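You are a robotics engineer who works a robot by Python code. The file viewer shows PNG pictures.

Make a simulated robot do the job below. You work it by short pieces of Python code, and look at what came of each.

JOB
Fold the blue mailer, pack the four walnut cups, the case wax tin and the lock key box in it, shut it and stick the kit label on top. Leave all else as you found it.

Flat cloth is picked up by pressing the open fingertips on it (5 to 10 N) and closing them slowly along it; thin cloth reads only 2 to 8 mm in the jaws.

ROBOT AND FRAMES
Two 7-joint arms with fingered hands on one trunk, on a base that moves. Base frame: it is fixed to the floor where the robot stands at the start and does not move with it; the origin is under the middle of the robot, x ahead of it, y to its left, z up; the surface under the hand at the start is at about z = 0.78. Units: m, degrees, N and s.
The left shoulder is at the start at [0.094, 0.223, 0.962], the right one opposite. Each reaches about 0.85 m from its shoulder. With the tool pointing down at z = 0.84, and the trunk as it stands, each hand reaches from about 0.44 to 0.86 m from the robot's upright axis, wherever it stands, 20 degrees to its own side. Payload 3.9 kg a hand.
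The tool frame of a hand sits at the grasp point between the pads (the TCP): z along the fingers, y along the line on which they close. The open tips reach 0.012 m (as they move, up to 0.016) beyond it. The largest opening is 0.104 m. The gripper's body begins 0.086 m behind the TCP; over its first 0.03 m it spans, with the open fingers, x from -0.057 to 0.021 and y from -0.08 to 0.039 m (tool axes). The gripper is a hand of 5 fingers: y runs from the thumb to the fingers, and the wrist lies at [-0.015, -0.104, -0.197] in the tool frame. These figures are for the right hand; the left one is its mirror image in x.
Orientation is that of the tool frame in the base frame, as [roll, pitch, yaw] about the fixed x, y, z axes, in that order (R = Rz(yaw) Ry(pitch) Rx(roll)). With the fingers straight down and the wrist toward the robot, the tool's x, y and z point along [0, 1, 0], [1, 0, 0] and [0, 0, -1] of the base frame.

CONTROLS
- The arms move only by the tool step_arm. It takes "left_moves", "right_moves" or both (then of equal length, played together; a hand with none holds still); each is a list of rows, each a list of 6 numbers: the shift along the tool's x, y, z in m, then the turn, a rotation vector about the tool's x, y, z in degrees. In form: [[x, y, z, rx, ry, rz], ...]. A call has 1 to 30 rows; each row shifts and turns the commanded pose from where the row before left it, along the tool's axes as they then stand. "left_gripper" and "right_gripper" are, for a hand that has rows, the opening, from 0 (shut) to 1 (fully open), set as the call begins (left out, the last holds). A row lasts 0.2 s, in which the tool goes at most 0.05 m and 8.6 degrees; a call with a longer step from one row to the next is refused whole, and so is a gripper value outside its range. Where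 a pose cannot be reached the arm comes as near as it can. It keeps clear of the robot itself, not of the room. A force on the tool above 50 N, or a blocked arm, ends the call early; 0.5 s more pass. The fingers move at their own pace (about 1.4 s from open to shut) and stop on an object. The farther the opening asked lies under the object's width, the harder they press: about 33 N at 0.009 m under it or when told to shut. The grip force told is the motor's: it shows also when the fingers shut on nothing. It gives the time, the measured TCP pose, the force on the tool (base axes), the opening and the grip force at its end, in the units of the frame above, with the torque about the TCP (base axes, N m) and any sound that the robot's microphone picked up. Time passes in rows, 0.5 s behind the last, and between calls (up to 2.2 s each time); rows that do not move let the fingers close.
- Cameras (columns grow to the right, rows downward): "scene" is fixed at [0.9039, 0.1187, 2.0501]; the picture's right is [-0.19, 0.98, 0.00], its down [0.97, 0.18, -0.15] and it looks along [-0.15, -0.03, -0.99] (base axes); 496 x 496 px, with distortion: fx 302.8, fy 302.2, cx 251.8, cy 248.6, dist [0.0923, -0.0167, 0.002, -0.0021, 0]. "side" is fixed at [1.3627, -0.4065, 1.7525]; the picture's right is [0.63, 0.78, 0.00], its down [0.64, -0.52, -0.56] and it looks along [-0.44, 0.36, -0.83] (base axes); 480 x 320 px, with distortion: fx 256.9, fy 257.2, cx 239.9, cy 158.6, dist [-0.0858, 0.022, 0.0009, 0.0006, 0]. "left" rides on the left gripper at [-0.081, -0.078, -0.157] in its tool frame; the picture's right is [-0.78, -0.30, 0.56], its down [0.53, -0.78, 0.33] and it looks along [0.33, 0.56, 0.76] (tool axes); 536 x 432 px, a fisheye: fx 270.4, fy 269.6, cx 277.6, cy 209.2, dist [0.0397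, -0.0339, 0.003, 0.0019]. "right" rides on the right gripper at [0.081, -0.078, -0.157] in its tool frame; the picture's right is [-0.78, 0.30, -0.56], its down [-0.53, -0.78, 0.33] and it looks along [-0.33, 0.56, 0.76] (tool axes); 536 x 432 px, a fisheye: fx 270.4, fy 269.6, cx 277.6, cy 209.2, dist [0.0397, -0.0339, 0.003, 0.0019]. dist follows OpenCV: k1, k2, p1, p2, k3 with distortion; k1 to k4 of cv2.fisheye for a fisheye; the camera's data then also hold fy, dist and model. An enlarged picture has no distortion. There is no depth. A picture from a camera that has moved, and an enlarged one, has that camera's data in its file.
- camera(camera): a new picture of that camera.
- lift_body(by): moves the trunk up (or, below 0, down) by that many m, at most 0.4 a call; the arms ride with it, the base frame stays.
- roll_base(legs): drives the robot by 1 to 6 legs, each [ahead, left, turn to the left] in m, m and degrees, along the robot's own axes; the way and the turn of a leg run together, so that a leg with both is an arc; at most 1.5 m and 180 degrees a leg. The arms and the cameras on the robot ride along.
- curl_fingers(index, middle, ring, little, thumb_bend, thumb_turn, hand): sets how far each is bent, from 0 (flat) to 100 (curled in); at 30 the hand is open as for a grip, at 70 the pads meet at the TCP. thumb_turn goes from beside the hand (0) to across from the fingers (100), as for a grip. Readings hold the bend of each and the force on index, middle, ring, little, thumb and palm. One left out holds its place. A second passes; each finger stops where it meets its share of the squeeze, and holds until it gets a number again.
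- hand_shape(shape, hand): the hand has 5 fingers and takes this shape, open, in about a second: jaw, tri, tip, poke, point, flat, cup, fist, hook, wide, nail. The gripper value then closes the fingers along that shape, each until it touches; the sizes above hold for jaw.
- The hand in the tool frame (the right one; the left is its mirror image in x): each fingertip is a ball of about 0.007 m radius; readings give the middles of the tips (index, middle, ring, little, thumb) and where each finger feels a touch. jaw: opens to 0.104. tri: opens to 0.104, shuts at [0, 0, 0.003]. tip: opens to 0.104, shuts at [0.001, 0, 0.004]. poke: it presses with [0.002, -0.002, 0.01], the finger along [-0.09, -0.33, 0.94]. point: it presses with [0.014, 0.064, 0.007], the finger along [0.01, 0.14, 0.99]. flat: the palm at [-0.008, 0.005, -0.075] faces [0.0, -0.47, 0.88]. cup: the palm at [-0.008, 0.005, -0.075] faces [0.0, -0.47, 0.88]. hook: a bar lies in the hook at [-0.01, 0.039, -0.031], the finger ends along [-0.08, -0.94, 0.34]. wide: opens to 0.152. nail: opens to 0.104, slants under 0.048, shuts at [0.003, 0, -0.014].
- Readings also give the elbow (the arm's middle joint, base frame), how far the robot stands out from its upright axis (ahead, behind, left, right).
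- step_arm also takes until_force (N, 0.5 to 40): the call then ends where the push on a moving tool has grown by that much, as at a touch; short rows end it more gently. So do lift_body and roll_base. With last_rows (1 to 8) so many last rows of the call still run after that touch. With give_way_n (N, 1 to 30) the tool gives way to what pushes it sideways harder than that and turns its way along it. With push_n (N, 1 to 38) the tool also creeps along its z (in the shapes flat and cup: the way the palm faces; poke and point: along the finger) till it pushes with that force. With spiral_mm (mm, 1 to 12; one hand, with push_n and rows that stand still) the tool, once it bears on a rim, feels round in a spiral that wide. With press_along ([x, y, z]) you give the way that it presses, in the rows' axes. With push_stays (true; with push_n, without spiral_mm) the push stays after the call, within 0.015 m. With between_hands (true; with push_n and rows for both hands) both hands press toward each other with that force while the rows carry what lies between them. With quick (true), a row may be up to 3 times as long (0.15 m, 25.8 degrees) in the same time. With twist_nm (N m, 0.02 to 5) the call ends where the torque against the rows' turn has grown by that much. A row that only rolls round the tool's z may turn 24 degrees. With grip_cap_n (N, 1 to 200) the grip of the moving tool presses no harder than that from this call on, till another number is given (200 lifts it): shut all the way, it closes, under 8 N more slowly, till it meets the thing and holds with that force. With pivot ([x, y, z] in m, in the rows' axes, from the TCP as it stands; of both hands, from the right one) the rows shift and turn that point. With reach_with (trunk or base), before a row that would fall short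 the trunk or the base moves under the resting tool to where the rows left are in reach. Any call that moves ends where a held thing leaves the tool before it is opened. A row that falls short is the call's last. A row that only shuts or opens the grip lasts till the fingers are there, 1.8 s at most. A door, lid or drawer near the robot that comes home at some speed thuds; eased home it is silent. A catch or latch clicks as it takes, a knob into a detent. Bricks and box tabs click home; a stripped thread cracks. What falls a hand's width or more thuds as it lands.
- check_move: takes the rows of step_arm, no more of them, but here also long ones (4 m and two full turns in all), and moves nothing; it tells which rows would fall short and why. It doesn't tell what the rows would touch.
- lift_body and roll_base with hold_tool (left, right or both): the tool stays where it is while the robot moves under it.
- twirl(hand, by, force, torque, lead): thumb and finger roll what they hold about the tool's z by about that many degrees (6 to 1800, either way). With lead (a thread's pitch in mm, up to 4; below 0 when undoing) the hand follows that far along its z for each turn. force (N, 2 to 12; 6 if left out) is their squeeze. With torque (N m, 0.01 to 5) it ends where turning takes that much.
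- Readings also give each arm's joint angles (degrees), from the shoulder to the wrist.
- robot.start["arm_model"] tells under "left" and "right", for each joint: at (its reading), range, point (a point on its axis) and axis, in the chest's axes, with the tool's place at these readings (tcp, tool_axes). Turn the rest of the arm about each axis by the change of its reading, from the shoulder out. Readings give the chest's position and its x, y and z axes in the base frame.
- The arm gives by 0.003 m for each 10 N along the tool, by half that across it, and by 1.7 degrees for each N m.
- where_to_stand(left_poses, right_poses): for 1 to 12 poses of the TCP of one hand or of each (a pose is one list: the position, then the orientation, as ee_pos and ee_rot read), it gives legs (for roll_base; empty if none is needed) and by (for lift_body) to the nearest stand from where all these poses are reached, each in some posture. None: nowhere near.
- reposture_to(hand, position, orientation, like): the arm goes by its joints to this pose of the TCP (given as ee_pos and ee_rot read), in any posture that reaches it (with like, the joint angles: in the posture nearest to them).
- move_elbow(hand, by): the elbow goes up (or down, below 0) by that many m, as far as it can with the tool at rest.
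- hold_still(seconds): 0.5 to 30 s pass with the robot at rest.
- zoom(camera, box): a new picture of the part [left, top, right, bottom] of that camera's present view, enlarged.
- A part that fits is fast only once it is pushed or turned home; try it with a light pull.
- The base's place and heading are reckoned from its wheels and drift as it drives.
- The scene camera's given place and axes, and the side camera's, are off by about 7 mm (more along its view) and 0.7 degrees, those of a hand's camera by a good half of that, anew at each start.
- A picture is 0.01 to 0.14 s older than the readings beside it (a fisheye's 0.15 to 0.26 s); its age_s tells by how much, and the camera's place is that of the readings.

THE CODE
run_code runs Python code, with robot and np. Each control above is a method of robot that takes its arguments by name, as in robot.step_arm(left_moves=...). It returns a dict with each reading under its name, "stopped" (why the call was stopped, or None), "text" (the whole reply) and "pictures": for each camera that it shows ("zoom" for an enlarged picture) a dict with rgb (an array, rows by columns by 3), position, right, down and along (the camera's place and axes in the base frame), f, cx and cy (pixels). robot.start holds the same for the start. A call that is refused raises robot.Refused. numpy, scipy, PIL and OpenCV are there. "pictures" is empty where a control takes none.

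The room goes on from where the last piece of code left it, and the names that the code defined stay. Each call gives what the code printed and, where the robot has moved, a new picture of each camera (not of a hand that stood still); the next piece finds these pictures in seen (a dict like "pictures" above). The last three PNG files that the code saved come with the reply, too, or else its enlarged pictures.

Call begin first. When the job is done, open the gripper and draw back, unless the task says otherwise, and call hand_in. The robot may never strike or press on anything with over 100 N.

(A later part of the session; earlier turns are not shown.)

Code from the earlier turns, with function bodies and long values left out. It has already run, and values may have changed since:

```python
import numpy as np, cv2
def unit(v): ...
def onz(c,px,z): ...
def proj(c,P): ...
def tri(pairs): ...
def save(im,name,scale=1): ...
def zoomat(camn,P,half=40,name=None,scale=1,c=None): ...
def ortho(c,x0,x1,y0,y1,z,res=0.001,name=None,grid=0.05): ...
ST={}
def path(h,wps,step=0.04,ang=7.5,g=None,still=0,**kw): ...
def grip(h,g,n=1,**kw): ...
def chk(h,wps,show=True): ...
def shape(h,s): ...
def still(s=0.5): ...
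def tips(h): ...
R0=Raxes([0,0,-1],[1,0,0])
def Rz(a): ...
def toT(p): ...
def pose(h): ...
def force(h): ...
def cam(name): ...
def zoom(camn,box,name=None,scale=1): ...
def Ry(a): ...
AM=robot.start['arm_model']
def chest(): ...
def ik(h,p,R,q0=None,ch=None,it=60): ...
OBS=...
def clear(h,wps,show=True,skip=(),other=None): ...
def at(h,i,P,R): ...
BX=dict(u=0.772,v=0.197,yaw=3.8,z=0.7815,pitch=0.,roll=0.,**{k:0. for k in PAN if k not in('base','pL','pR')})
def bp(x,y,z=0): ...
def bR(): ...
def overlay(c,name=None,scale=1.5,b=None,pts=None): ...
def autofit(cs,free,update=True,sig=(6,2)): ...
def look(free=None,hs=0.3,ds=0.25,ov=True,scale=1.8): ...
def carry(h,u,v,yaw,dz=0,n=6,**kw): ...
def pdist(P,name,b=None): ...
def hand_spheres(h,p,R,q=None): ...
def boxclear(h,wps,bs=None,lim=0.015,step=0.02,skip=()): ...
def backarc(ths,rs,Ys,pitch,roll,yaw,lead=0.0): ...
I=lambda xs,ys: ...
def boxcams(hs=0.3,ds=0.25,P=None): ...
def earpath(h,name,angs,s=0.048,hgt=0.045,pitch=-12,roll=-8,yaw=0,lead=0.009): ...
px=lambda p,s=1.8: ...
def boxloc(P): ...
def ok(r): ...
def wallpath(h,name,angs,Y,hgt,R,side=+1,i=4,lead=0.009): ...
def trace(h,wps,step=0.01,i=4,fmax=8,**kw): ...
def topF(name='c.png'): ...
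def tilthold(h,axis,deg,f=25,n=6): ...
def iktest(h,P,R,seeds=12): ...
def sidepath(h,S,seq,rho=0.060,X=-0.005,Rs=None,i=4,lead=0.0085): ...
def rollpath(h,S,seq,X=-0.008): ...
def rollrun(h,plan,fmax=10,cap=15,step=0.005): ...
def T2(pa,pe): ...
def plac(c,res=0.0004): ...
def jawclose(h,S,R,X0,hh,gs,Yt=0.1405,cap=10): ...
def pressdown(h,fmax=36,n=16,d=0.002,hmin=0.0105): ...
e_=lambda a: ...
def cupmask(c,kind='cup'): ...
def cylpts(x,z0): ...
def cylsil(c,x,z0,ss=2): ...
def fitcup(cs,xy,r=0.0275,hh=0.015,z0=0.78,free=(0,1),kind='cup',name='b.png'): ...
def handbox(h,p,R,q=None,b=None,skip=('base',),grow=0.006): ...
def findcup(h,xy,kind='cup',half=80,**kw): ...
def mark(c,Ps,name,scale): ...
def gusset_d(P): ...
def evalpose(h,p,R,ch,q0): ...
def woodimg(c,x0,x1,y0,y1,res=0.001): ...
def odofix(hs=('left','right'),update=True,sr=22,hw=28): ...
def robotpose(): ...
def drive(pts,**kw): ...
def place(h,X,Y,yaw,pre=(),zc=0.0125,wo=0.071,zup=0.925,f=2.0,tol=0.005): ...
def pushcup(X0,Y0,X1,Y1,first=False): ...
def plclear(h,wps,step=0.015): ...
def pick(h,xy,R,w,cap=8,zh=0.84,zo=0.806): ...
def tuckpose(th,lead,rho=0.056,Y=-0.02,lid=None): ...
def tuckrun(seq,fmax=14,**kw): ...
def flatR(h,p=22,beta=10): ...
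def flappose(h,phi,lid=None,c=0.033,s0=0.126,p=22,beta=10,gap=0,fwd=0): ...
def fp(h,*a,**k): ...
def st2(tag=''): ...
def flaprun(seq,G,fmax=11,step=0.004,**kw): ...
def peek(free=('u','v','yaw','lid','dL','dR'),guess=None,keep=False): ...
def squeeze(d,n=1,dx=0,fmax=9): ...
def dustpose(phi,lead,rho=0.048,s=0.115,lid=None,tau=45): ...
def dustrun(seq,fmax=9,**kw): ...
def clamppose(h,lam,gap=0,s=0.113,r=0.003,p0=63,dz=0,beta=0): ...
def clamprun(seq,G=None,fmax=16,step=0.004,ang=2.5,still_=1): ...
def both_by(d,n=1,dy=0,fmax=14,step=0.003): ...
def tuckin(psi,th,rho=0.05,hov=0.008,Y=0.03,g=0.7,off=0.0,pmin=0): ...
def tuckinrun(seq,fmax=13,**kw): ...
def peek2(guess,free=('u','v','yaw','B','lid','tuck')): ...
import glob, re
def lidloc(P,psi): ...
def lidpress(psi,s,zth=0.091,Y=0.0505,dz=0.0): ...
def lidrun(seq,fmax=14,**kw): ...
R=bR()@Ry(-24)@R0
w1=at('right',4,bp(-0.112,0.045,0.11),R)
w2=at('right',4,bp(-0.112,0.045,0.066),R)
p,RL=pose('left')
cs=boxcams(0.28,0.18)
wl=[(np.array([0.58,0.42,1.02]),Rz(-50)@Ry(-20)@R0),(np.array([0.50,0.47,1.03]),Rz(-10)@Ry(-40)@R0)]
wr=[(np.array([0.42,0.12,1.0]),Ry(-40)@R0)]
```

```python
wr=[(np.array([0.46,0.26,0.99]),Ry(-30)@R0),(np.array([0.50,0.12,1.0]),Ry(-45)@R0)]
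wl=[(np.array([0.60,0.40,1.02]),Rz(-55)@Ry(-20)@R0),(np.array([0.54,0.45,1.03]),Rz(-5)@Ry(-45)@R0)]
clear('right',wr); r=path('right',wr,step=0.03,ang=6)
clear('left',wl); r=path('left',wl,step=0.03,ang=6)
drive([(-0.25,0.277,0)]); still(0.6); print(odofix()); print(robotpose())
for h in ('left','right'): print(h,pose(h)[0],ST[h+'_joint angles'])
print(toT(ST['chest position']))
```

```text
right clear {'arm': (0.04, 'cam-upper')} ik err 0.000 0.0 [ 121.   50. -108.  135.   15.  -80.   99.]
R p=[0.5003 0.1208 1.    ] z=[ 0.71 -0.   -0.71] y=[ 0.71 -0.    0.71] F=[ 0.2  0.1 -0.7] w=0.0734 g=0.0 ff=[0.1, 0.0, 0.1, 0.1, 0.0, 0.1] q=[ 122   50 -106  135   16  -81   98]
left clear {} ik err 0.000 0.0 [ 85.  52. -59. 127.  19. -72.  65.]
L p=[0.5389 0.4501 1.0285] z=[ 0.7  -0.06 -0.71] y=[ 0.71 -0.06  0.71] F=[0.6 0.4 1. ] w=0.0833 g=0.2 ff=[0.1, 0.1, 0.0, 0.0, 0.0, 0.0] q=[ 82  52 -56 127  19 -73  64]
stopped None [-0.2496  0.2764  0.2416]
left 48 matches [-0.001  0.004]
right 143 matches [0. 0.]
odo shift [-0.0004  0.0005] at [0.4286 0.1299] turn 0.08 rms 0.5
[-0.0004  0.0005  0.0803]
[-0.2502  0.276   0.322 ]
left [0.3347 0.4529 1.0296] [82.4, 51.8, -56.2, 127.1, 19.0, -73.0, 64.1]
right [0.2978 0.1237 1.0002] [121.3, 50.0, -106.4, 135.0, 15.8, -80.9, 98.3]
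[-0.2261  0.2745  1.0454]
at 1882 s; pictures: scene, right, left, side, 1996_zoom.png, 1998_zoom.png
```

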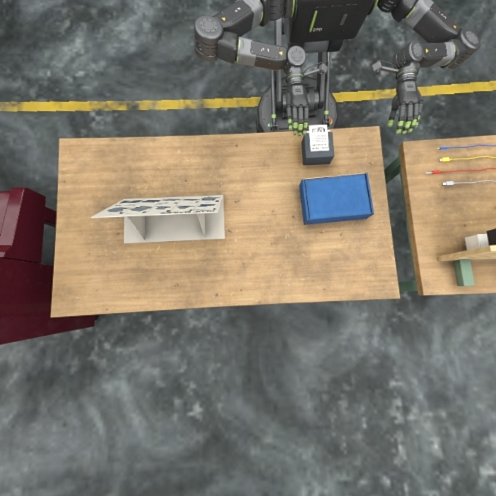

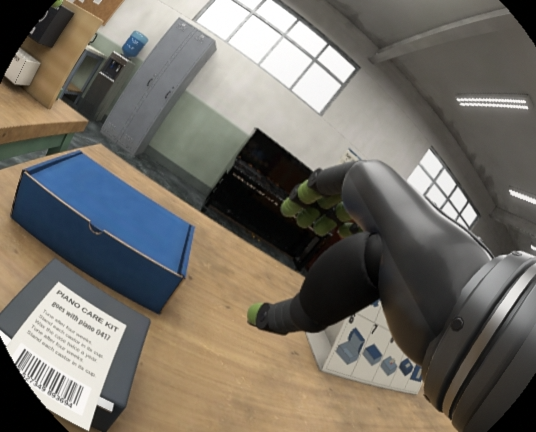

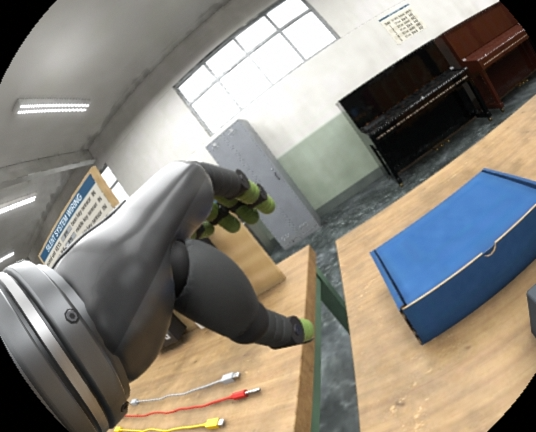

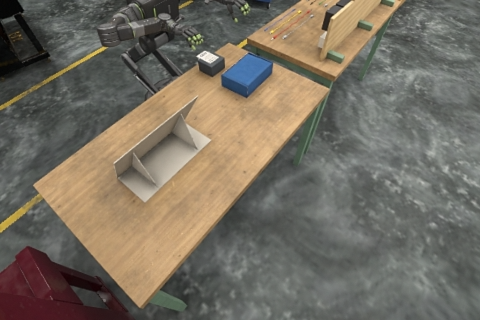

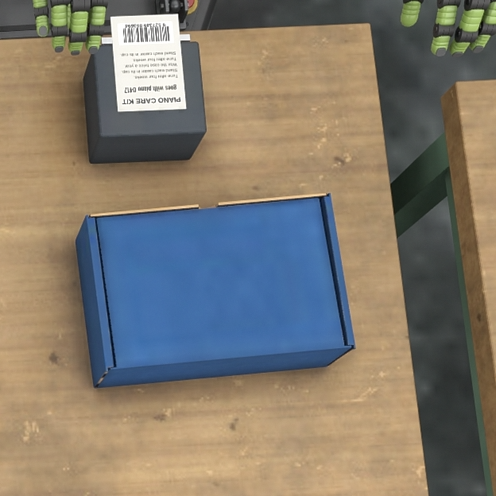

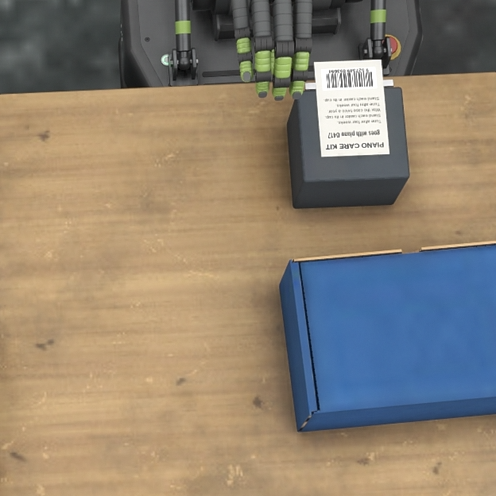

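```python
print(chest())
am=robot.start['arm_model']['right']
print({k:(v if k in('tcp',) else None) for k,v in am.items()} if isinstance(am,dict) else am)
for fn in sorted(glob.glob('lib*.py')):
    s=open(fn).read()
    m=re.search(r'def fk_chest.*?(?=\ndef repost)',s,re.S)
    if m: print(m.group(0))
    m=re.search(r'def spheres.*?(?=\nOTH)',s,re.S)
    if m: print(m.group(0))
print(OBS)
```

```text
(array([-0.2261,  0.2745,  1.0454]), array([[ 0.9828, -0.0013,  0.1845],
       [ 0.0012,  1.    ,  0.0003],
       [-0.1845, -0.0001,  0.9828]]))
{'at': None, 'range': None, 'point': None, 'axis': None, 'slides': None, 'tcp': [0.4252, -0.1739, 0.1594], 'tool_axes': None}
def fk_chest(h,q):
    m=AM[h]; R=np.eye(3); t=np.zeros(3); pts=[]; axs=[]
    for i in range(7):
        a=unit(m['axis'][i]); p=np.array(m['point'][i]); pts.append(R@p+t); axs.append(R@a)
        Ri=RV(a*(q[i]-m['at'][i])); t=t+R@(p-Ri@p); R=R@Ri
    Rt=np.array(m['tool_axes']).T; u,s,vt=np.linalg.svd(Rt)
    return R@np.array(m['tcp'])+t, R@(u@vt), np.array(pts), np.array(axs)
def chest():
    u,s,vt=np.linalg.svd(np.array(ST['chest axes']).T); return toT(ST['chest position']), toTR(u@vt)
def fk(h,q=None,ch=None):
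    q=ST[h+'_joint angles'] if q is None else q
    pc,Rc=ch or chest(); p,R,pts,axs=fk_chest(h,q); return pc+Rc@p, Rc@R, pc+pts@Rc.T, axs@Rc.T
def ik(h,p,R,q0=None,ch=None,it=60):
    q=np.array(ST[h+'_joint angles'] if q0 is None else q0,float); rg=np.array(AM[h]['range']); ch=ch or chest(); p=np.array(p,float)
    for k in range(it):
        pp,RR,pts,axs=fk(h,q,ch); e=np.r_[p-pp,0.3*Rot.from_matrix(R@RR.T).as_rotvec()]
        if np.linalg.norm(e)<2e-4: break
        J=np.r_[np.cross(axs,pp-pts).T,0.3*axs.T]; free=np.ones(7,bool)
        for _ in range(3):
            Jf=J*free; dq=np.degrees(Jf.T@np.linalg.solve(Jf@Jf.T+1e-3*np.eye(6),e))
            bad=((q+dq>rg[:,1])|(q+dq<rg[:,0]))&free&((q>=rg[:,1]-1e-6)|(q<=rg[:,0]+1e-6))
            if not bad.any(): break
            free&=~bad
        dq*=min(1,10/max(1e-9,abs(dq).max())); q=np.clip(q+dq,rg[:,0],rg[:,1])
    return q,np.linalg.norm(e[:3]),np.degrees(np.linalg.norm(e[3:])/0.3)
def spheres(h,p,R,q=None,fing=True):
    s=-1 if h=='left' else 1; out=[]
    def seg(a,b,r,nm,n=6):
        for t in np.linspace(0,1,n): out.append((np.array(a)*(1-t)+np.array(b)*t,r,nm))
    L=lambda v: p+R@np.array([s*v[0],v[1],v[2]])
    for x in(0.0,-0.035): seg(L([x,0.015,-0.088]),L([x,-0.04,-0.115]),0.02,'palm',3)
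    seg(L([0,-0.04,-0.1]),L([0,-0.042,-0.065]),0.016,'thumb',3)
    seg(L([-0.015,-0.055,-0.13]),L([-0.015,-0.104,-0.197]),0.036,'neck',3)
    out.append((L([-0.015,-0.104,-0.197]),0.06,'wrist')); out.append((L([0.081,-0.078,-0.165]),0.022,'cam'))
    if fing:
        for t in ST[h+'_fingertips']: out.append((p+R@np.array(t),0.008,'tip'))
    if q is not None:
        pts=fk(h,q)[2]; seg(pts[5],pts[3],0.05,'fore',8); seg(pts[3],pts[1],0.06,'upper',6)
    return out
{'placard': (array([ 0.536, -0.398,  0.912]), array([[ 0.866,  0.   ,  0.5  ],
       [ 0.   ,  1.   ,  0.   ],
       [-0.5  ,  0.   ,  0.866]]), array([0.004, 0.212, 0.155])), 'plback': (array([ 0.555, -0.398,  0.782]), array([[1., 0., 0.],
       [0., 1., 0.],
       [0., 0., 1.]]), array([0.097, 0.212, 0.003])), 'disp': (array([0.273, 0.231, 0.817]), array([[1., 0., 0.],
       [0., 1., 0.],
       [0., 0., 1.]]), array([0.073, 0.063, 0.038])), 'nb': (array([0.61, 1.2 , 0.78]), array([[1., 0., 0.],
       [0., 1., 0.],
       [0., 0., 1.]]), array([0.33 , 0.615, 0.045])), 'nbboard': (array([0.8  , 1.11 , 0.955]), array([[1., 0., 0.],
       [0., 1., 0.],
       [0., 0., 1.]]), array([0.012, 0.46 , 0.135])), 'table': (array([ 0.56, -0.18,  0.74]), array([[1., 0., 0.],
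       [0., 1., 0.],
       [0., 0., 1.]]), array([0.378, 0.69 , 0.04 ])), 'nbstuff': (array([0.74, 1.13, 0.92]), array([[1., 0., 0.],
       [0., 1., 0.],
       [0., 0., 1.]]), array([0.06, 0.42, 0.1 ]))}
at 1882 s; pictures: none, as the robot has not moved
```

```python
rg=np.array(AM['right']['range']); print(rg.T)
pc,Rc=chest()
def bestq(h,p,R,ch,n=14,seed=0,q0=None):
    rs=np.random.RandomState(seed); best=None; rg=np.array(AM[h]['range'])
    for i in range(n):
        qq=np.array(q0 if q0 is not None else ST[h+'_joint angles'],float)+(rs.randn(7)*25 if i else 0); qq=np.clip(qq,rg[:,0],rg[:,1])
        q,e1,e2=ik(h,p,R,qq,ch,it=40)
        if e1<0.001 and e2<0.5:
            m=np.minimum(q-rg[:,0],rg[:,1]-q).min()
            if best is None or m>best[0]: best=(m,q)
    return best
for pt in (90,75):
  for ur in (-0.35,-0.45,-0.52):
    for vr in (0.30,0.42):
      for zc in (1.045,0.92):
        ch=(np.array([ur+0.024,vr,zc]),Rc)
        b=bestq('right',[0.212,0.2335,0.854],Ry(-pt)@R0,ch,n=6)
        print(pt,ur,vr,zc,None if b is None else (round(b[0]),b[1].round()))
```

```text
[[ -66.  -23. -147.    2. -164. -115. -172.]
 [ 170.  147.  147.  144.  164.  115.  172.]]
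90 -0.35 0.3 1.045 (13, array([  73.,   26., -111.,   98.,  -69., -102.,  113.]))
90 -0.35 0.3 0.92 (18, array([  84.,   31., -103.,  115.,  -59.,  -97.,  101.]))
90 -0.35 0.42 1.045 (22, array([  68.,   45., -105.,  104.,  -76.,  -93.,  124.]))
90 -0.35 0.42 0.92 (23, array([ 78.,  53., -97., 121., -65., -84., 112.]))
90 -0.45 0.3 1.045 (26, array([  74.,   20., -104.,   78.,  -65.,  -89.,  125.]))
90 -0.45 0.3 0.92 (32, array([ 84.,  27., -97.,  94., -57., -83., 112.]))
90 -0.45 0.42 1.045 (32, array([ 71.,  37., -99.,  84., -72., -83., 134.]))
90 -0.45 0.42 0.92 (41, array([ 80.,  45., -92., 100., -63., -74., 121.]))
90 -0.52 0.3 1.045 (35, array([  74.,   13., -101.,   57.,  -65.,  -80.,  136.]))
90 -0.52 0.3 0.92 (41, array([ 84.,  21., -94.,  76., -58., -74., 121.]))
90 -0.52 0.42 1.045 (29, array([ 73.,  28., -97.,  64., -72., -76., 143.]))
90 -0.52 0.42 0.92 (43, array([ 81.,  37., -89.,  82., -65., -66., 129.]))
75 -0.35 0.3 1.045 (18, array([  76.,   29., -108.,  110.,  -53.,  -97.,  107.]))
75 -0.35 0.3 0.92 (20, array([ 88.,  32., -99., 123., -39., -95.,  95.]))
75 -0.35 0.42 1.045 (28, array([  71.,   51., -103.,  116.,  -61.,  -84.,  116.]))
75 -0.35 0.42 0.92 (14, array([ 100.,   54., -113.,  130.,  -41.,  -86.,  111.]))
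75 -0.45 0.3 1.045 (33, array([  77.,   25., -101.,   91.,  -50.,  -82.,  115.]))
75 -0.45 0.3 0.92 (36, array([ 87.,  29., -93., 103., -38., -79., 102.]))
75 -0.45 0.42 1.045 (43, array([ 74.,  43., -96.,  97., -57., -72., 123.]))
75 -0.45 0.42 0.92 (35, array([  97.,   47., -106.,  109.,  -38.,  -73.,  117.]))
75 -0.52 0.3 1.045 (42, array([ 78.,  19., -98.,  73., -50., -71., 122.]))
75 -0.52 0.3 0.92 (47, array([ 87.,  24., -90.,  86., -39., -68., 107.]))
75 -0.52 0.42 1.045 (43, array([ 75.,  35., -93.,  79., -58., -64., 129.]))
75 -0.52 0.42 0.92 (52, array([ 83.,  41., -85.,  92., -44., -57., 113.]))
at 1882 s; pictures: none, as the robot has not moved
```

```python
c=cam('side')
for px in [(255,8),(268,6),(200,0),(150,0),(100,0),(50,70),(130,32)]: print(px,onz(c,px,0).round(2))
z=zoom('side',[60,0,300,160]); save(z,'a.png',1.8)
im=ortho(c,-1.6,0.4,-0.8,1.4,0.0,res=0.003,name='b.png',grid=0.2)
print(ST['stands out'])
```

```text
(255, 8) [-0.91  2.43  0.  ]
(268, 6) [-0.8  2.6  0. ]
(200, 0) [-1.72  2.14 -0.  ]
(150, 0) [-2.36  1.7   0.  ]
(100, 0) [-3.04  1.26  0.  ]
(50, 70) [-1.99 -0.13  0.  ]
(130, 32) [-1.85  0.93  0.  ]
[0.634, 0.427, 0.545, 0.532]
at 1882 s; pictures: a.png, b.png
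```

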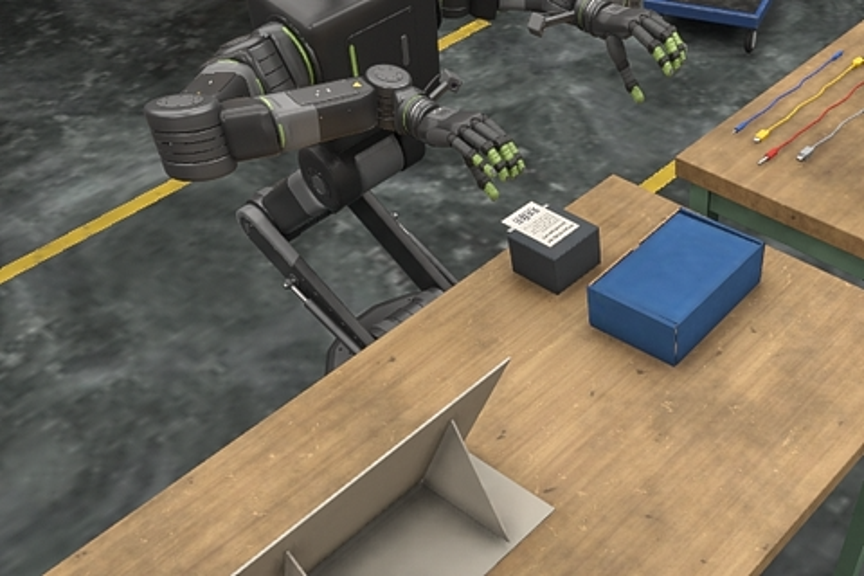

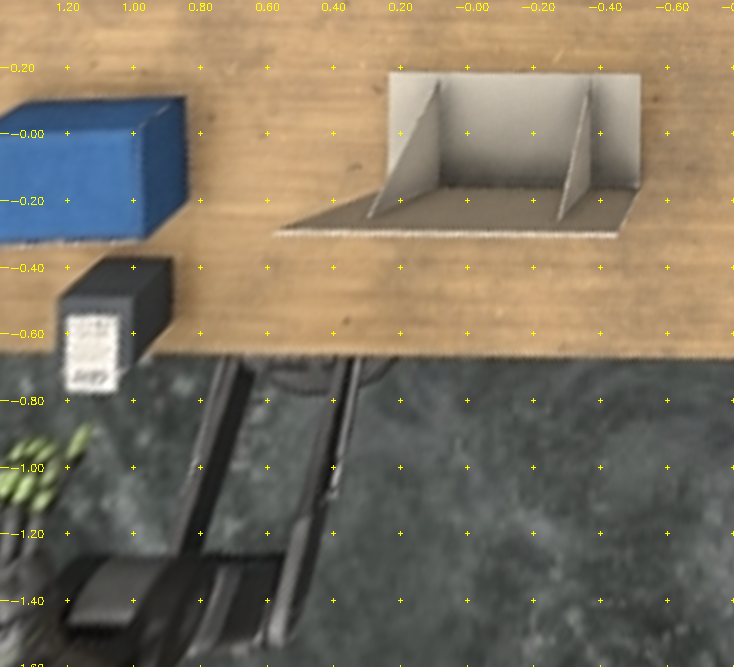

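```python
drive([(-0.46,0.36,0)]); still(0.5); print(robotpose())
r=shape('right','tri'); print(ST['right_fingertips'])
w=[(np.array([0.13,0.225,0.95]),Ry(-65)@R0)]
clear('right',w); r=path('right',w,step=0.03,ang=6,g=0.5,still=4)
print(ST['right_fingertips'])
print(odofix(hs=('right',))); print(robotpose())
c=cam('right'); save(c,'c.png',1.6)
z=zoomat('right',[0.25,0.233,0.85],90,'a.png',1.6)
```

```text
stopped None [-0.4614  0.3662 -0.578 ]
[-0.4615  0.3662 -0.578 ]
[[0.0088, 0.0579, 0.0022], [-0.0097, 0.0587, 0.0038], [-0.0243, -0.0068, -0.0507], [-0.0375, -0.0083, -0.0557], [0.0004, -0.0583, 0.0006]]
right clear {} ik err 0.000 0.0 [ 105.   41. -116.  124.  -24.  -88.  112.]
R p=[0.1298 0.2237 0.9505] z=[ 0.91 -0.   -0.42] y=[0.42 0.   0.91] F=[0.2 0.4 0.3] w=0.0515 g=0.1 ff=[0.1, 0.0, 0.0, 0.0, 0.1, 0.0] q=[ 104   41 -115  124  -24  -88  111]
[[0.0097, 0.0325, 0.0034], [-0.0094, 0.0334, 0.004], [-0.025, -0.007, -0.0555], [-0.0361, -0.0076, -0.062], [0.0001, -0.0341, 0.0033]]
right 4 matches [0.004 0.004]
too few
None
[-0.4614  0.3662 -0.578 ]
at 1889 s; pictures: scene, right, left, side, c.png, a.png
```

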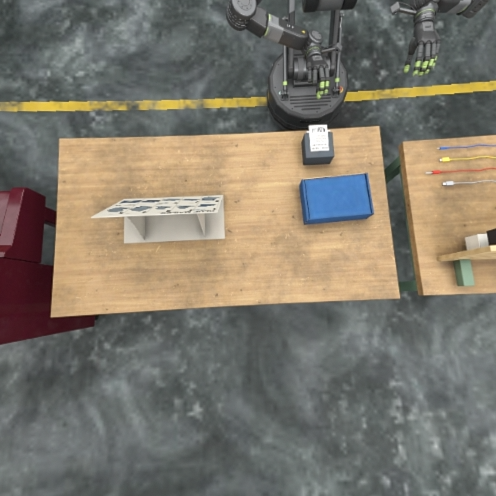

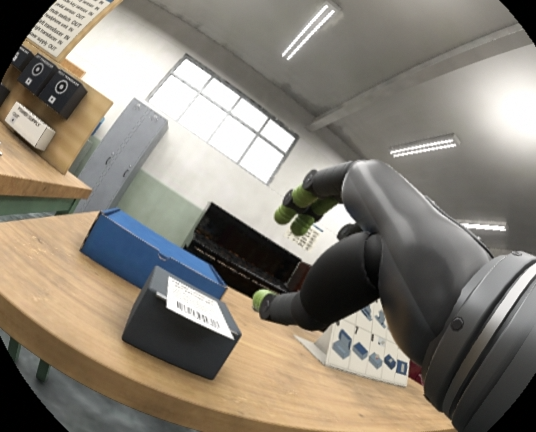

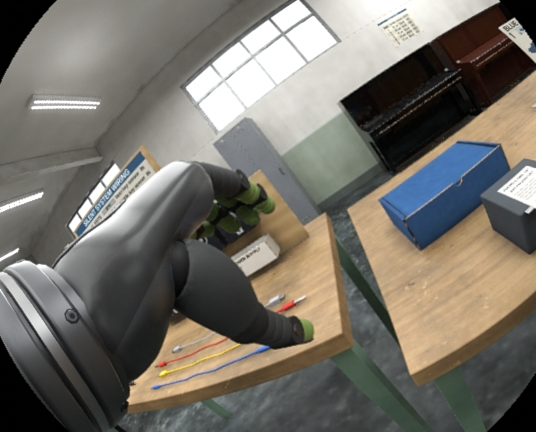

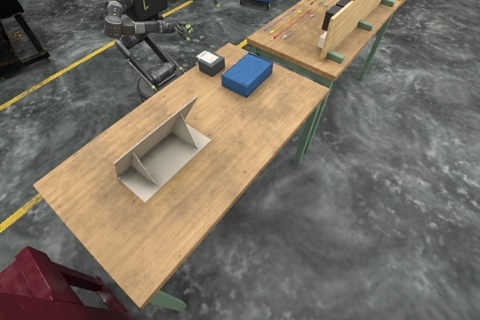

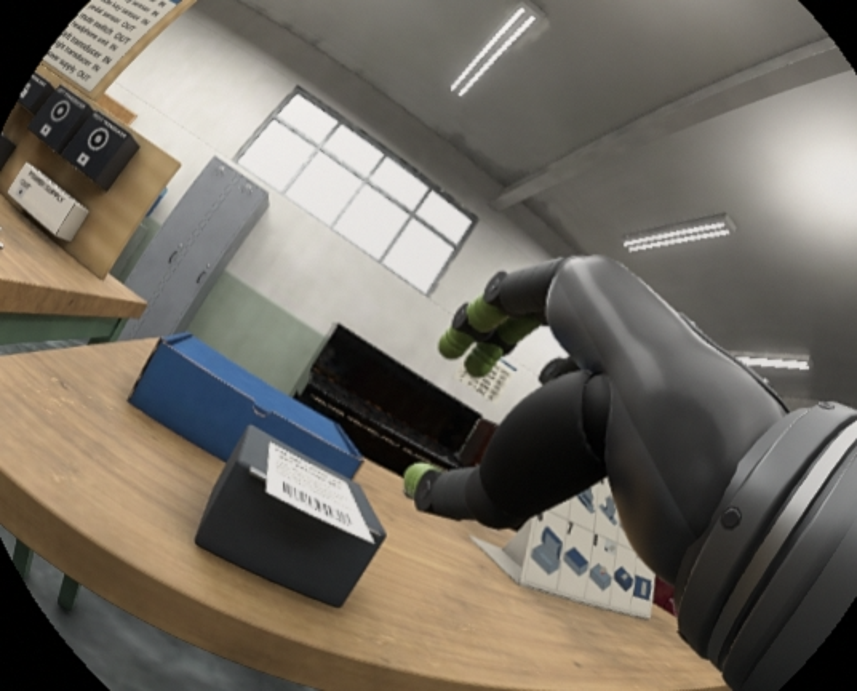

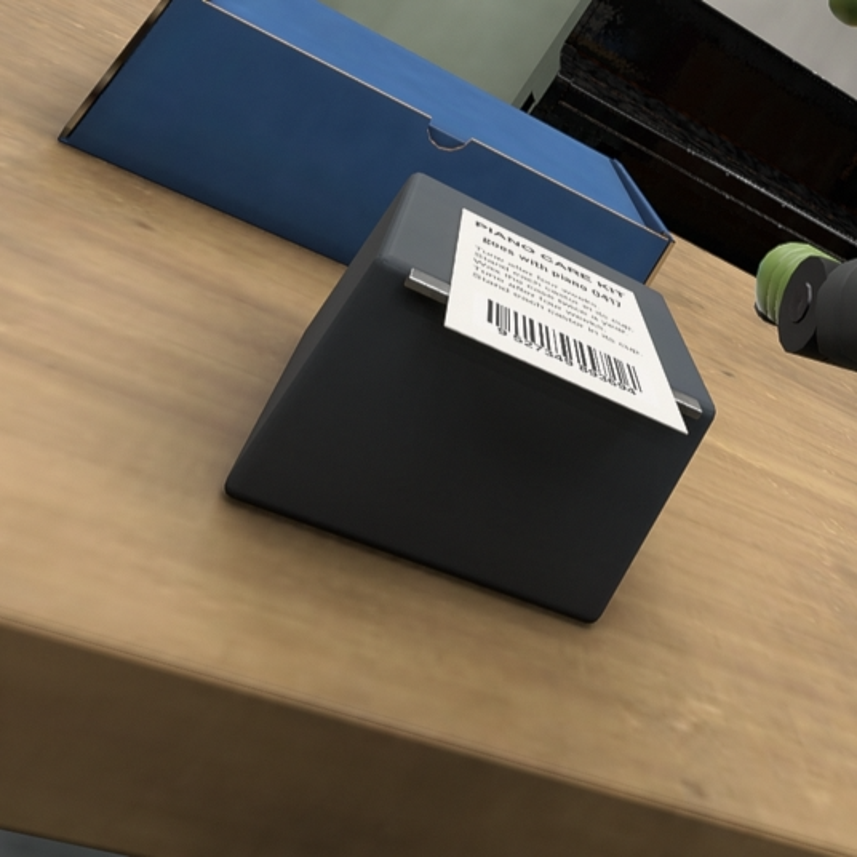

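```python
def labquad(z,thr=150):
    g=z['rgb'].min(2); m=(g>thr).astype(np.uint8)
    m=cv2.morphologyEx(m,cv2.MORPH_CLOSE,np.ones((3,3),np.uint8))
    cn,_=cv2.findContours(m,cv2.RETR_EXTERNAL,cv2.CHAIN_APPROX_NONE)
    ctr=np.array(m.shape[::-1])/2
    cn=[c_ for c_ in cn if cv2.contourArea(c_)>1500]
    c_=min(cn,key=lambda c_:np.linalg.norm(c_[:,0].mean(0)-ctr))
    hull=cv2.convexHull(c_)
    for e in np.linspace(0.01,0.1,20):
        ap=cv2.approxPolyDP(hull,e*cv2.arcLength(hull,True),True)
        if len(ap)==4: break
    ap=ap[:,0].astype(float); P=c_[:,0].astype(float); lines=[]
    for i in range(4):
        a,b=ap[i],ap[(i+1)%4]; d=unit(b-a); n=np.array([-d[1],d[0]]); t=(P-a)@d; L=np.linalg.norm(b-a)
        s=P[(abs((P-a)@n)<3)&(t>0.08*L)&(t<0.92*L)]
        vx,vy,x0,y0=cv2.fitLine(s.astype(np.float32),cv2.DIST_HUBER,0,0.01,0.01)[:,0]; lines.append((np.array([x0,y0]),np.array([vx,vy])))
    out=[]
    for i in range(4):
        (p1,d1),(p2,d2)=lines[i-1],lines[i]; t=np.linalg.solve(np.c_[d1,-d2],p2-p1); out.append(p1+t[0]*d1)
    return np.array(out)
LB0=np.array([(0.202,0.1955,0.8537),(0.203,0.272,0.8537),(0.317,0.269,0.8537),(0.316,0.193,0.8537)])
def labobs(z):
    Q=labquad(z); pr=proj(z,LB0); pr=pr-pr.mean(0)+Q.mean(0)
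    return np.array([Q[np.linalg.norm(Q-p_,axis=1).argmin()] for p_ in pr])
V=[(z,labobs(z))]
for p_,R_,nm in (([0.22,0.20,0.97],Ry(-40)@R0,'a.png'),([0.17,0.13,0.93],Rz(15)@Ry(-55)@R0,'b.png')):
    w=[(np.array(p_),R_)]
    if clear('right',w)>0.02:
        r=path('right',w,step=0.03,ang=6,still=4,quiet=True); z=zoomat('right',[0.25,0.233,0.85],110,nm,1.5); V.append((z,labobs(z)))
for i in range(4): print(tri([(z_,Q[i]) for z_,Q in V]))
for z_,Q in V: print(np.round([onz(z_,q,0.8537) for q in Q],4).tolist())
```

```text
right clear {} ik err 0.000 0.0 [ 118.   40. -110.  104.   19.  -58.   96.]
right clear {} ik err 0.000 0.0 [ 101.   64. -107.  113.  -30.  -38.  118.]
(array([0.2003, 0.194 , 0.8574]), [0.0064, 0.003, 0.0039])
(array([0.2021, 0.27  , 0.857 ]), [0.0069, 0.0037, 0.0038])
(array([0.3133, 0.2639, 0.8555]), [0.0011, 0.0013, 0.0006])
(array([0.3123, 0.1888, 0.8551]), [0.0007, 0.0009, 0.0006])
[[0.2253, 0.1886, 0.8537], [0.2264, 0.2723, 0.8537], [0.319, 0.2621, 0.8537], [0.3169, 0.1865, 0.8537]]
[[0.1997, 0.1916, 0.8537], [0.2013, 0.2674, 0.8537], [0.3156, 0.265, 0.8537], [0.3139, 0.1891, 0.8537]]
[[0.2033, 0.1911, 0.8537], [0.2046, 0.2681, 0.8537], [0.3213, 0.2658, 0.8537], [0.3189, 0.1889, 0.8537]]
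at 1892 s; pictures: scene, right, side, a.png, b.png
```

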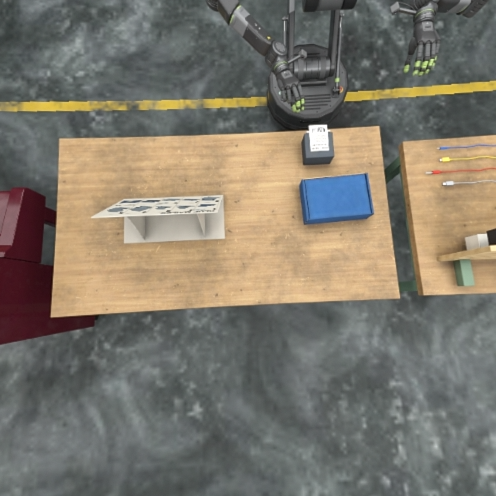

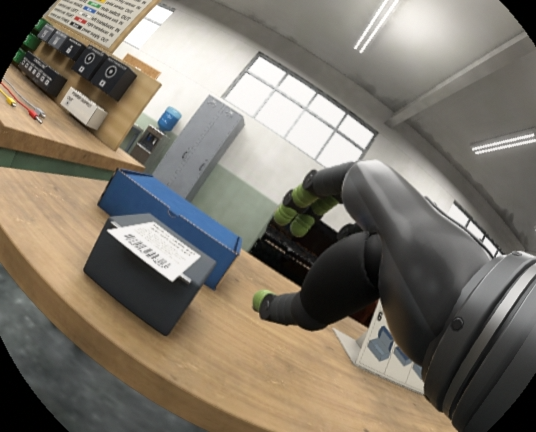

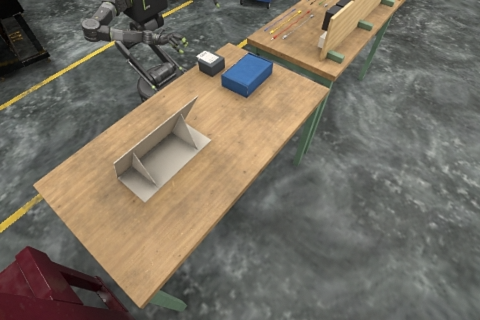

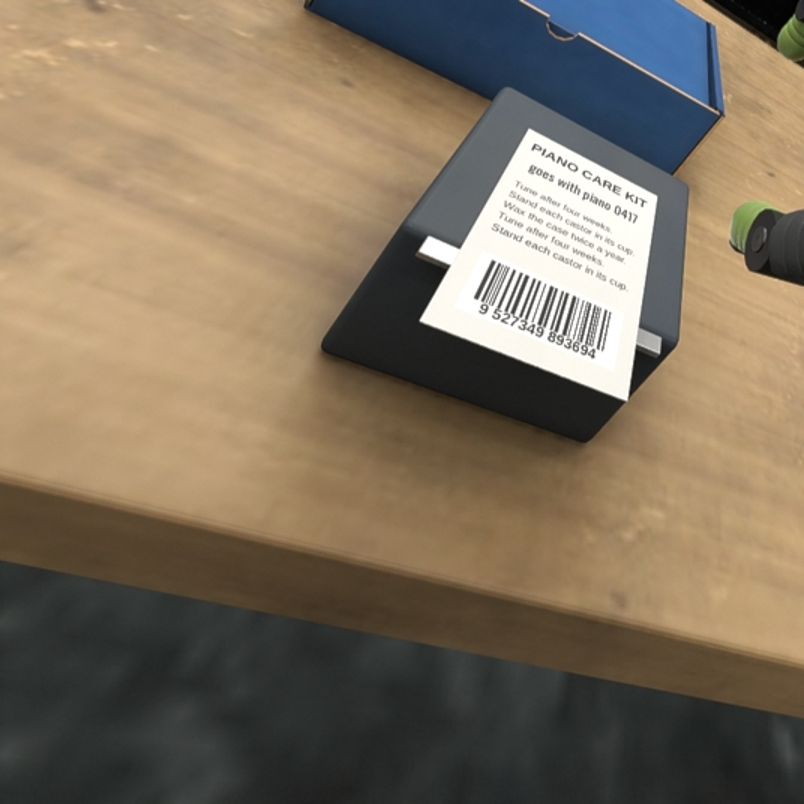

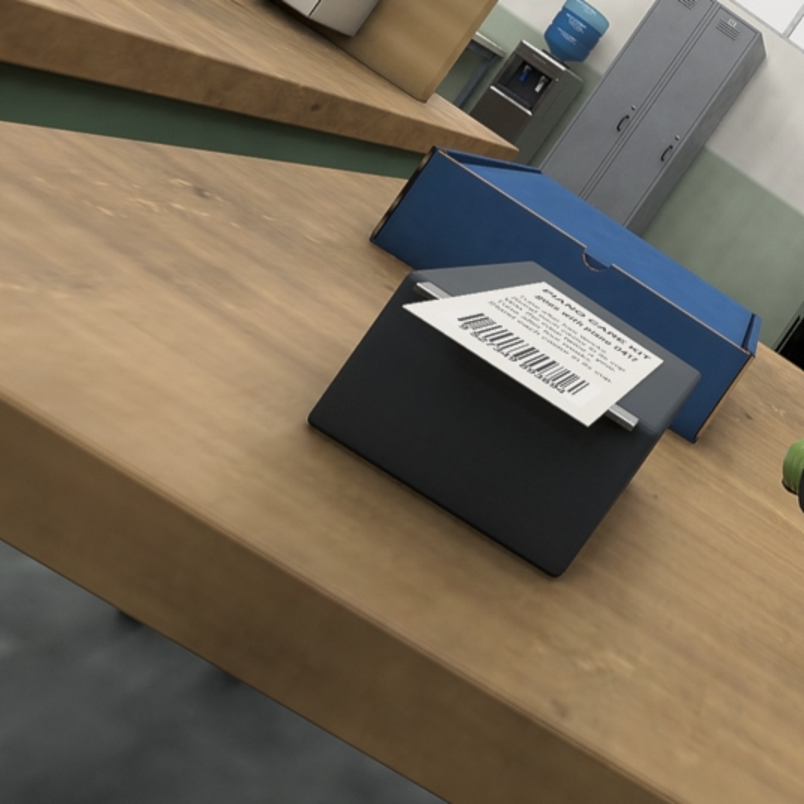

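```python
LBc=np.array([tri([(z_,Q[i]) for z_,Q in V[1:]])[0] for i in range(4)]); print(LBc.round(4),[tri([(z_,Q[i]) for z_,Q in V[1:]])[1] for i in range(4)])
z2,z3=V[1][0],V[2][0]
print('bar L',tri([(z2,np.array([418,251])/1.5),(z3,np.array([416,284])/1.5)]))
print('bar R',tri([(z2,np.array([660,351])/1.5),(z3,np.array([633,425])/1.5)]))
yawL=np.degrees(np.arctan2(*(LBc[2]+LBc[3]-LBc[0]-LBc[1])[[1,0]])); print(yawL)
NE=(LBc[0]+LBc[1])/2
RLb=Rz(yawL)@Ry(-88)@R0
w=[(np.array([0.14,0.2,0.92]),Ry(-70)@R0),(np.array([0.16,NE[1],NE[2]]),RLb)]
clear('right',w+[(np.array([0.208,NE[1],NE[2]]),RLb)])
print(chk('right',w+[(np.array([0.208,NE[1],NE[2]]),RLb)]))
```

```text
[[0.1995 0.1914 0.8548]
 [0.2009 0.2671 0.8549]
 [0.3146 0.2646 0.8551]
 [0.3129 0.189  0.8549]] [[0.0008, 0.0008], [0.0006, 0.0006], [0.0008, 0.0008], [0.0007, 0.0007]]
bar L (array([0.2254, 0.2782, 0.8536]), [0.0007, 0.0007])
bar R (array([0.2243, 0.1789, 0.8536]), [0.0004, 0.0004])
-1.2144730830685713
right clear {'disp': (-0.018, 'tip'), 'table': (0.038, 'thumb')} ik err 0.000 0.0 [  76.   27. -107.   80.  -62.  -88.  130.]
every row is in reach
right fingertips at the last pose, as now bent (base frame): [[0.154, 0.278, 0.888], [0.159, 0.26, 0.888], [0.103, 0.233, 0.85], [0.098, 0.221, 0.849], [0.154, 0.269, 0.821]]
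{'stopped': None, 'text': 'every row is in reach\nright fingertips at the last pose, as now bent (base frame): [[0.154, 0.278, 0.888], [0.159, 0.26, 0.888], [0.103, 0.233, 0.85], [0.098, 0.221, 0.849], [0.154, 0.269, 0.821]]', 'every row is in reach': '', 'right fingertips at the last pose, as now bent (base frame)': [[0.154, 0.278, 0.888], [0.159, 0.26, 0.888], [0.103, 0.233, 0.85], [0.098, 0.221, 0.849], [0.154, 0.269, 0.821]], 'pictures': {}}
at 1892 s; pictures: scene, side
```

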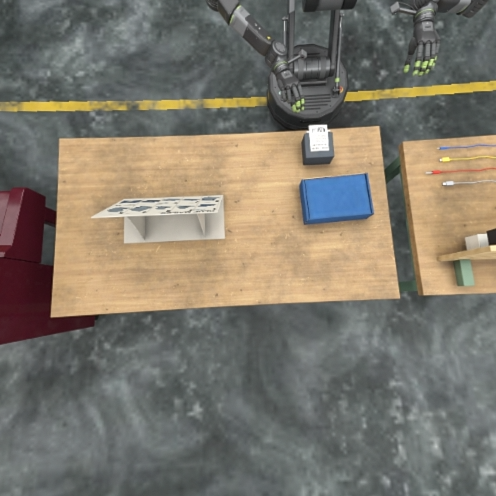

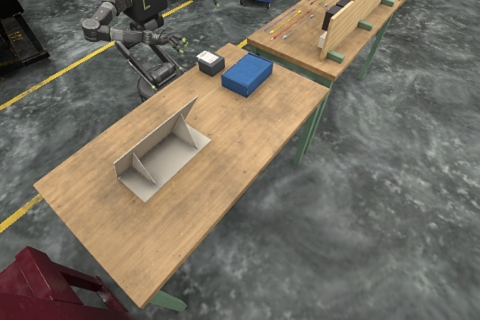

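```python
RLb=Rz(yawL)@Ry(-90)@R0
w=[(np.array([0.14,0.2,0.92]),Ry(-70)@R0),(np.array([0.165,NE[1],NE[2]]),RLb)]
r=path('right',w,step=0.02,ang=5,still=2,g=0.2)
print(ST['right_fingertips'])
r=grip('right',0.0,4,grip_cap_n=8); print(ST['right_fingertips'],ST['right_finger forces'],ST.get('right_touch'),ST['right_grip_width'])
still(0.5); z=zoom('right',[170,170,370,370]); save(z,'a.png',1.5)
r=grip('right',0.2,3); print(ST['right_fingertips'])
still(0.5); z=zoom('right',[100,170,370,400]); save(z,'b.png',1.5)
```

```text
R p=[0.1629 0.2292 0.8556] z=[ 1.   -0.02 -0.  ] y=[ 0. -0.  1.] F=[-0.2  0.1 -0.3] w=0.0225 g=0.1 ff=[0.1, 0.0, 0.1, 0.1, 0.0, 0.0] q=[  77   31 -110   90  -65  -95  125]
[[0.0077, 0.0176, 0.0044], [-0.0088, 0.0171, 0.0028], [-0.025, -0.007, -0.0555], [-0.0361, -0.0076, -0.062], [-0.0006, -0.0175, 0.003]]
R p=[0.1638 0.2302 0.8549] z=[ 1.   -0.02 -0.  ] y=[ 0. -0.  1.] F=[-0.2  0.1 -0.1] w=0.0000 g=7.8 ff=[0.1, 0.0, 0.0, 0.0, 0.1, 0.0] q=[  77   30 -110   90  -65  -95  125]
[[0.0081, 0.0032, 0.0044], [-0.0088, 0.0015, 0.0026], [-0.0251, -0.0069, -0.0601], [-0.0364, -0.0074, -0.0672], [0.001, -0.0049, 0.0019]] [0.1, 0.0, 0.0, 0.0, 0.1, 0.0] [None, None, None, None, [-0.0001, -0.0349, 0.0063]] 0.0
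R p=[0.1638 0.2302 0.8549] z=[ 1.   -0.02 -0.  ] y=[ 0. -0.  1.] F=[-0.1  0.  -0.3] w=0.0194 g=0.0 ff=[0.0, 0.1, 0.0, 0.0, 0.1, 0.0] q=[  77   31 -110   90  -65  -95  125]
[[0.009, 0.0177, 0.0036], [-0.0091, 0.0171, 0.0041], [-0.0246, -0.0073, -0.055], [-0.0367, -0.0085, -0.0624], [0.0006, -0.0188, 0.0024]]
at 1899 s; pictures: scene, right, side, a.png, b.png
```

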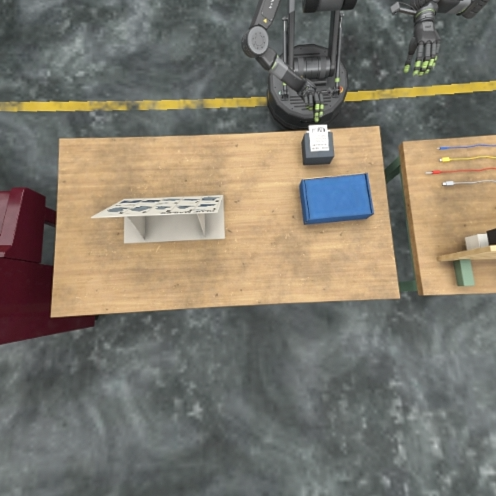

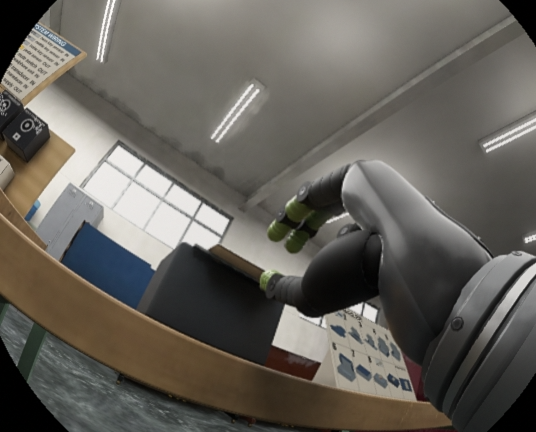

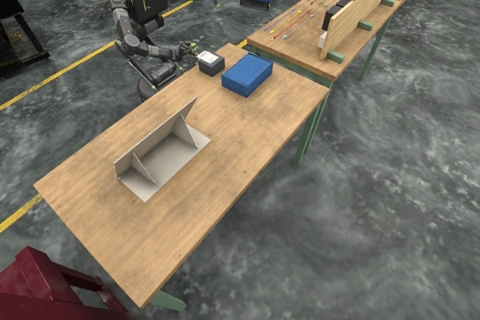

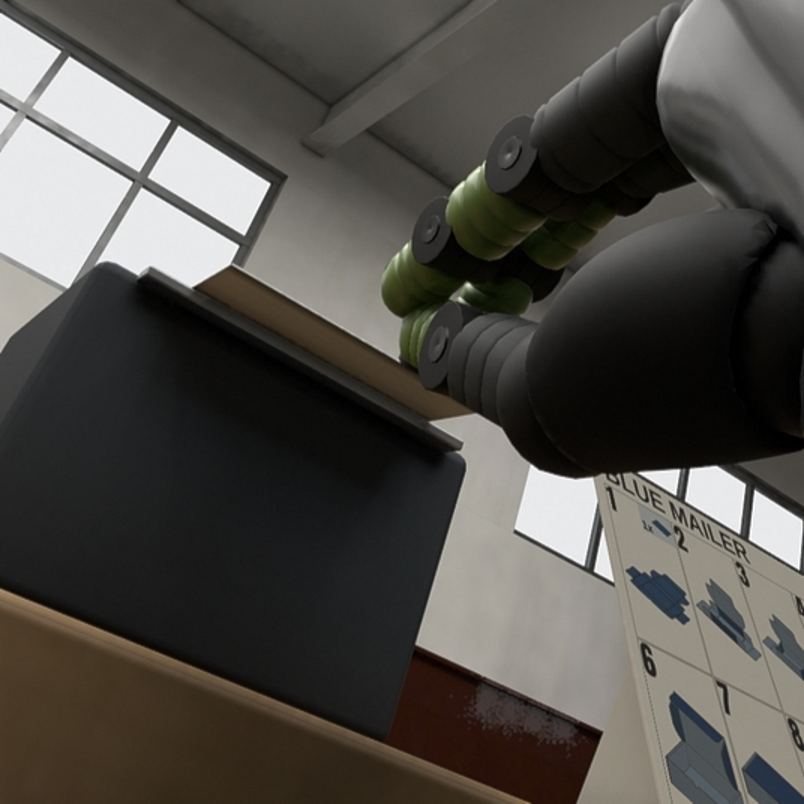

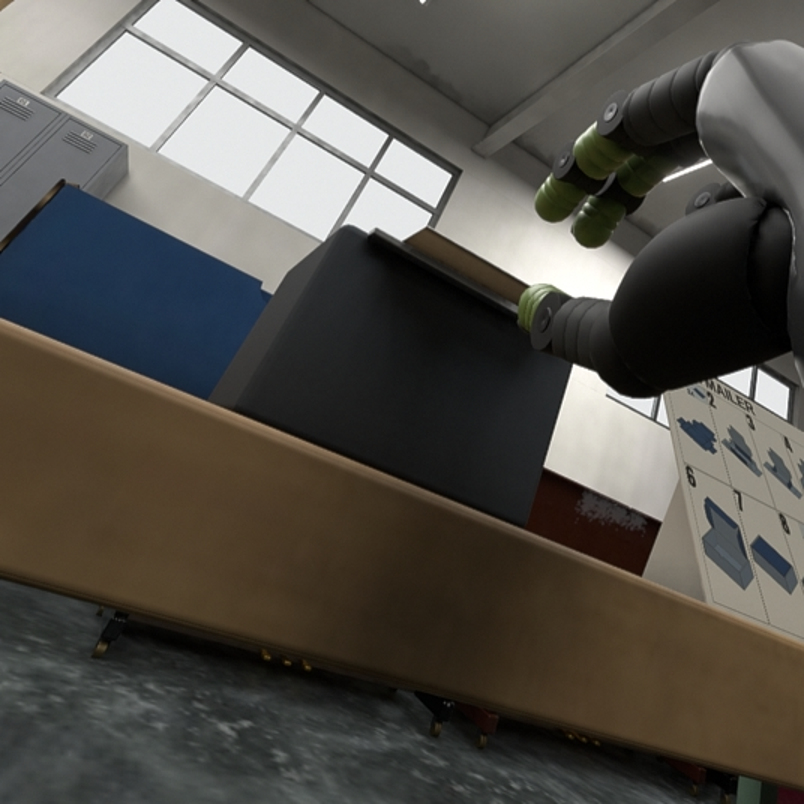

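```python
PG=np.array([NE[0]+0.0090,NE[1]-0.0002,NE[2]+0.0003])
r=path('right',[(PG-[0.02,0,0],RLb)],step=0.008,still=1,quiet=True)
r=path('right',[(PG,RLb)],step=0.004,still=3,until_force=2)
print(r['stopped'],np.round(tips('right'),4))
still(0.5); z=zoom('right',[150,150,370,370]); save(z,'a.png',1.5)
z=zoomat('side',[0.23,0.23,0.85],30,'b.png',1.7)
z=zoomat('scene',[0.23,0.23,0.85],30,'c.png',1.5)
```

```text
R p=[0.208  0.2274 0.854 ] z=[ 1.   -0.02 -0.  ] y=[0. 0. 1.] F=[ 0.2  0.6 -0.2] w=0.0194 g=0.1 ff=[0.1, 0.1, 0.0, 0.1, 0.1, 0.1] q=[  78   27 -109   80  -63  -90  131]
None [[0.2118 0.2364 0.8717]
 [0.212  0.2183 0.8711]
 [0.1525 0.2039 0.8469]
 [0.1448 0.192  0.8458]
 [0.2103 0.2279 0.8352]]
at 1903 s; pictures: scene, right, side, a.png, b.png, c.png
```

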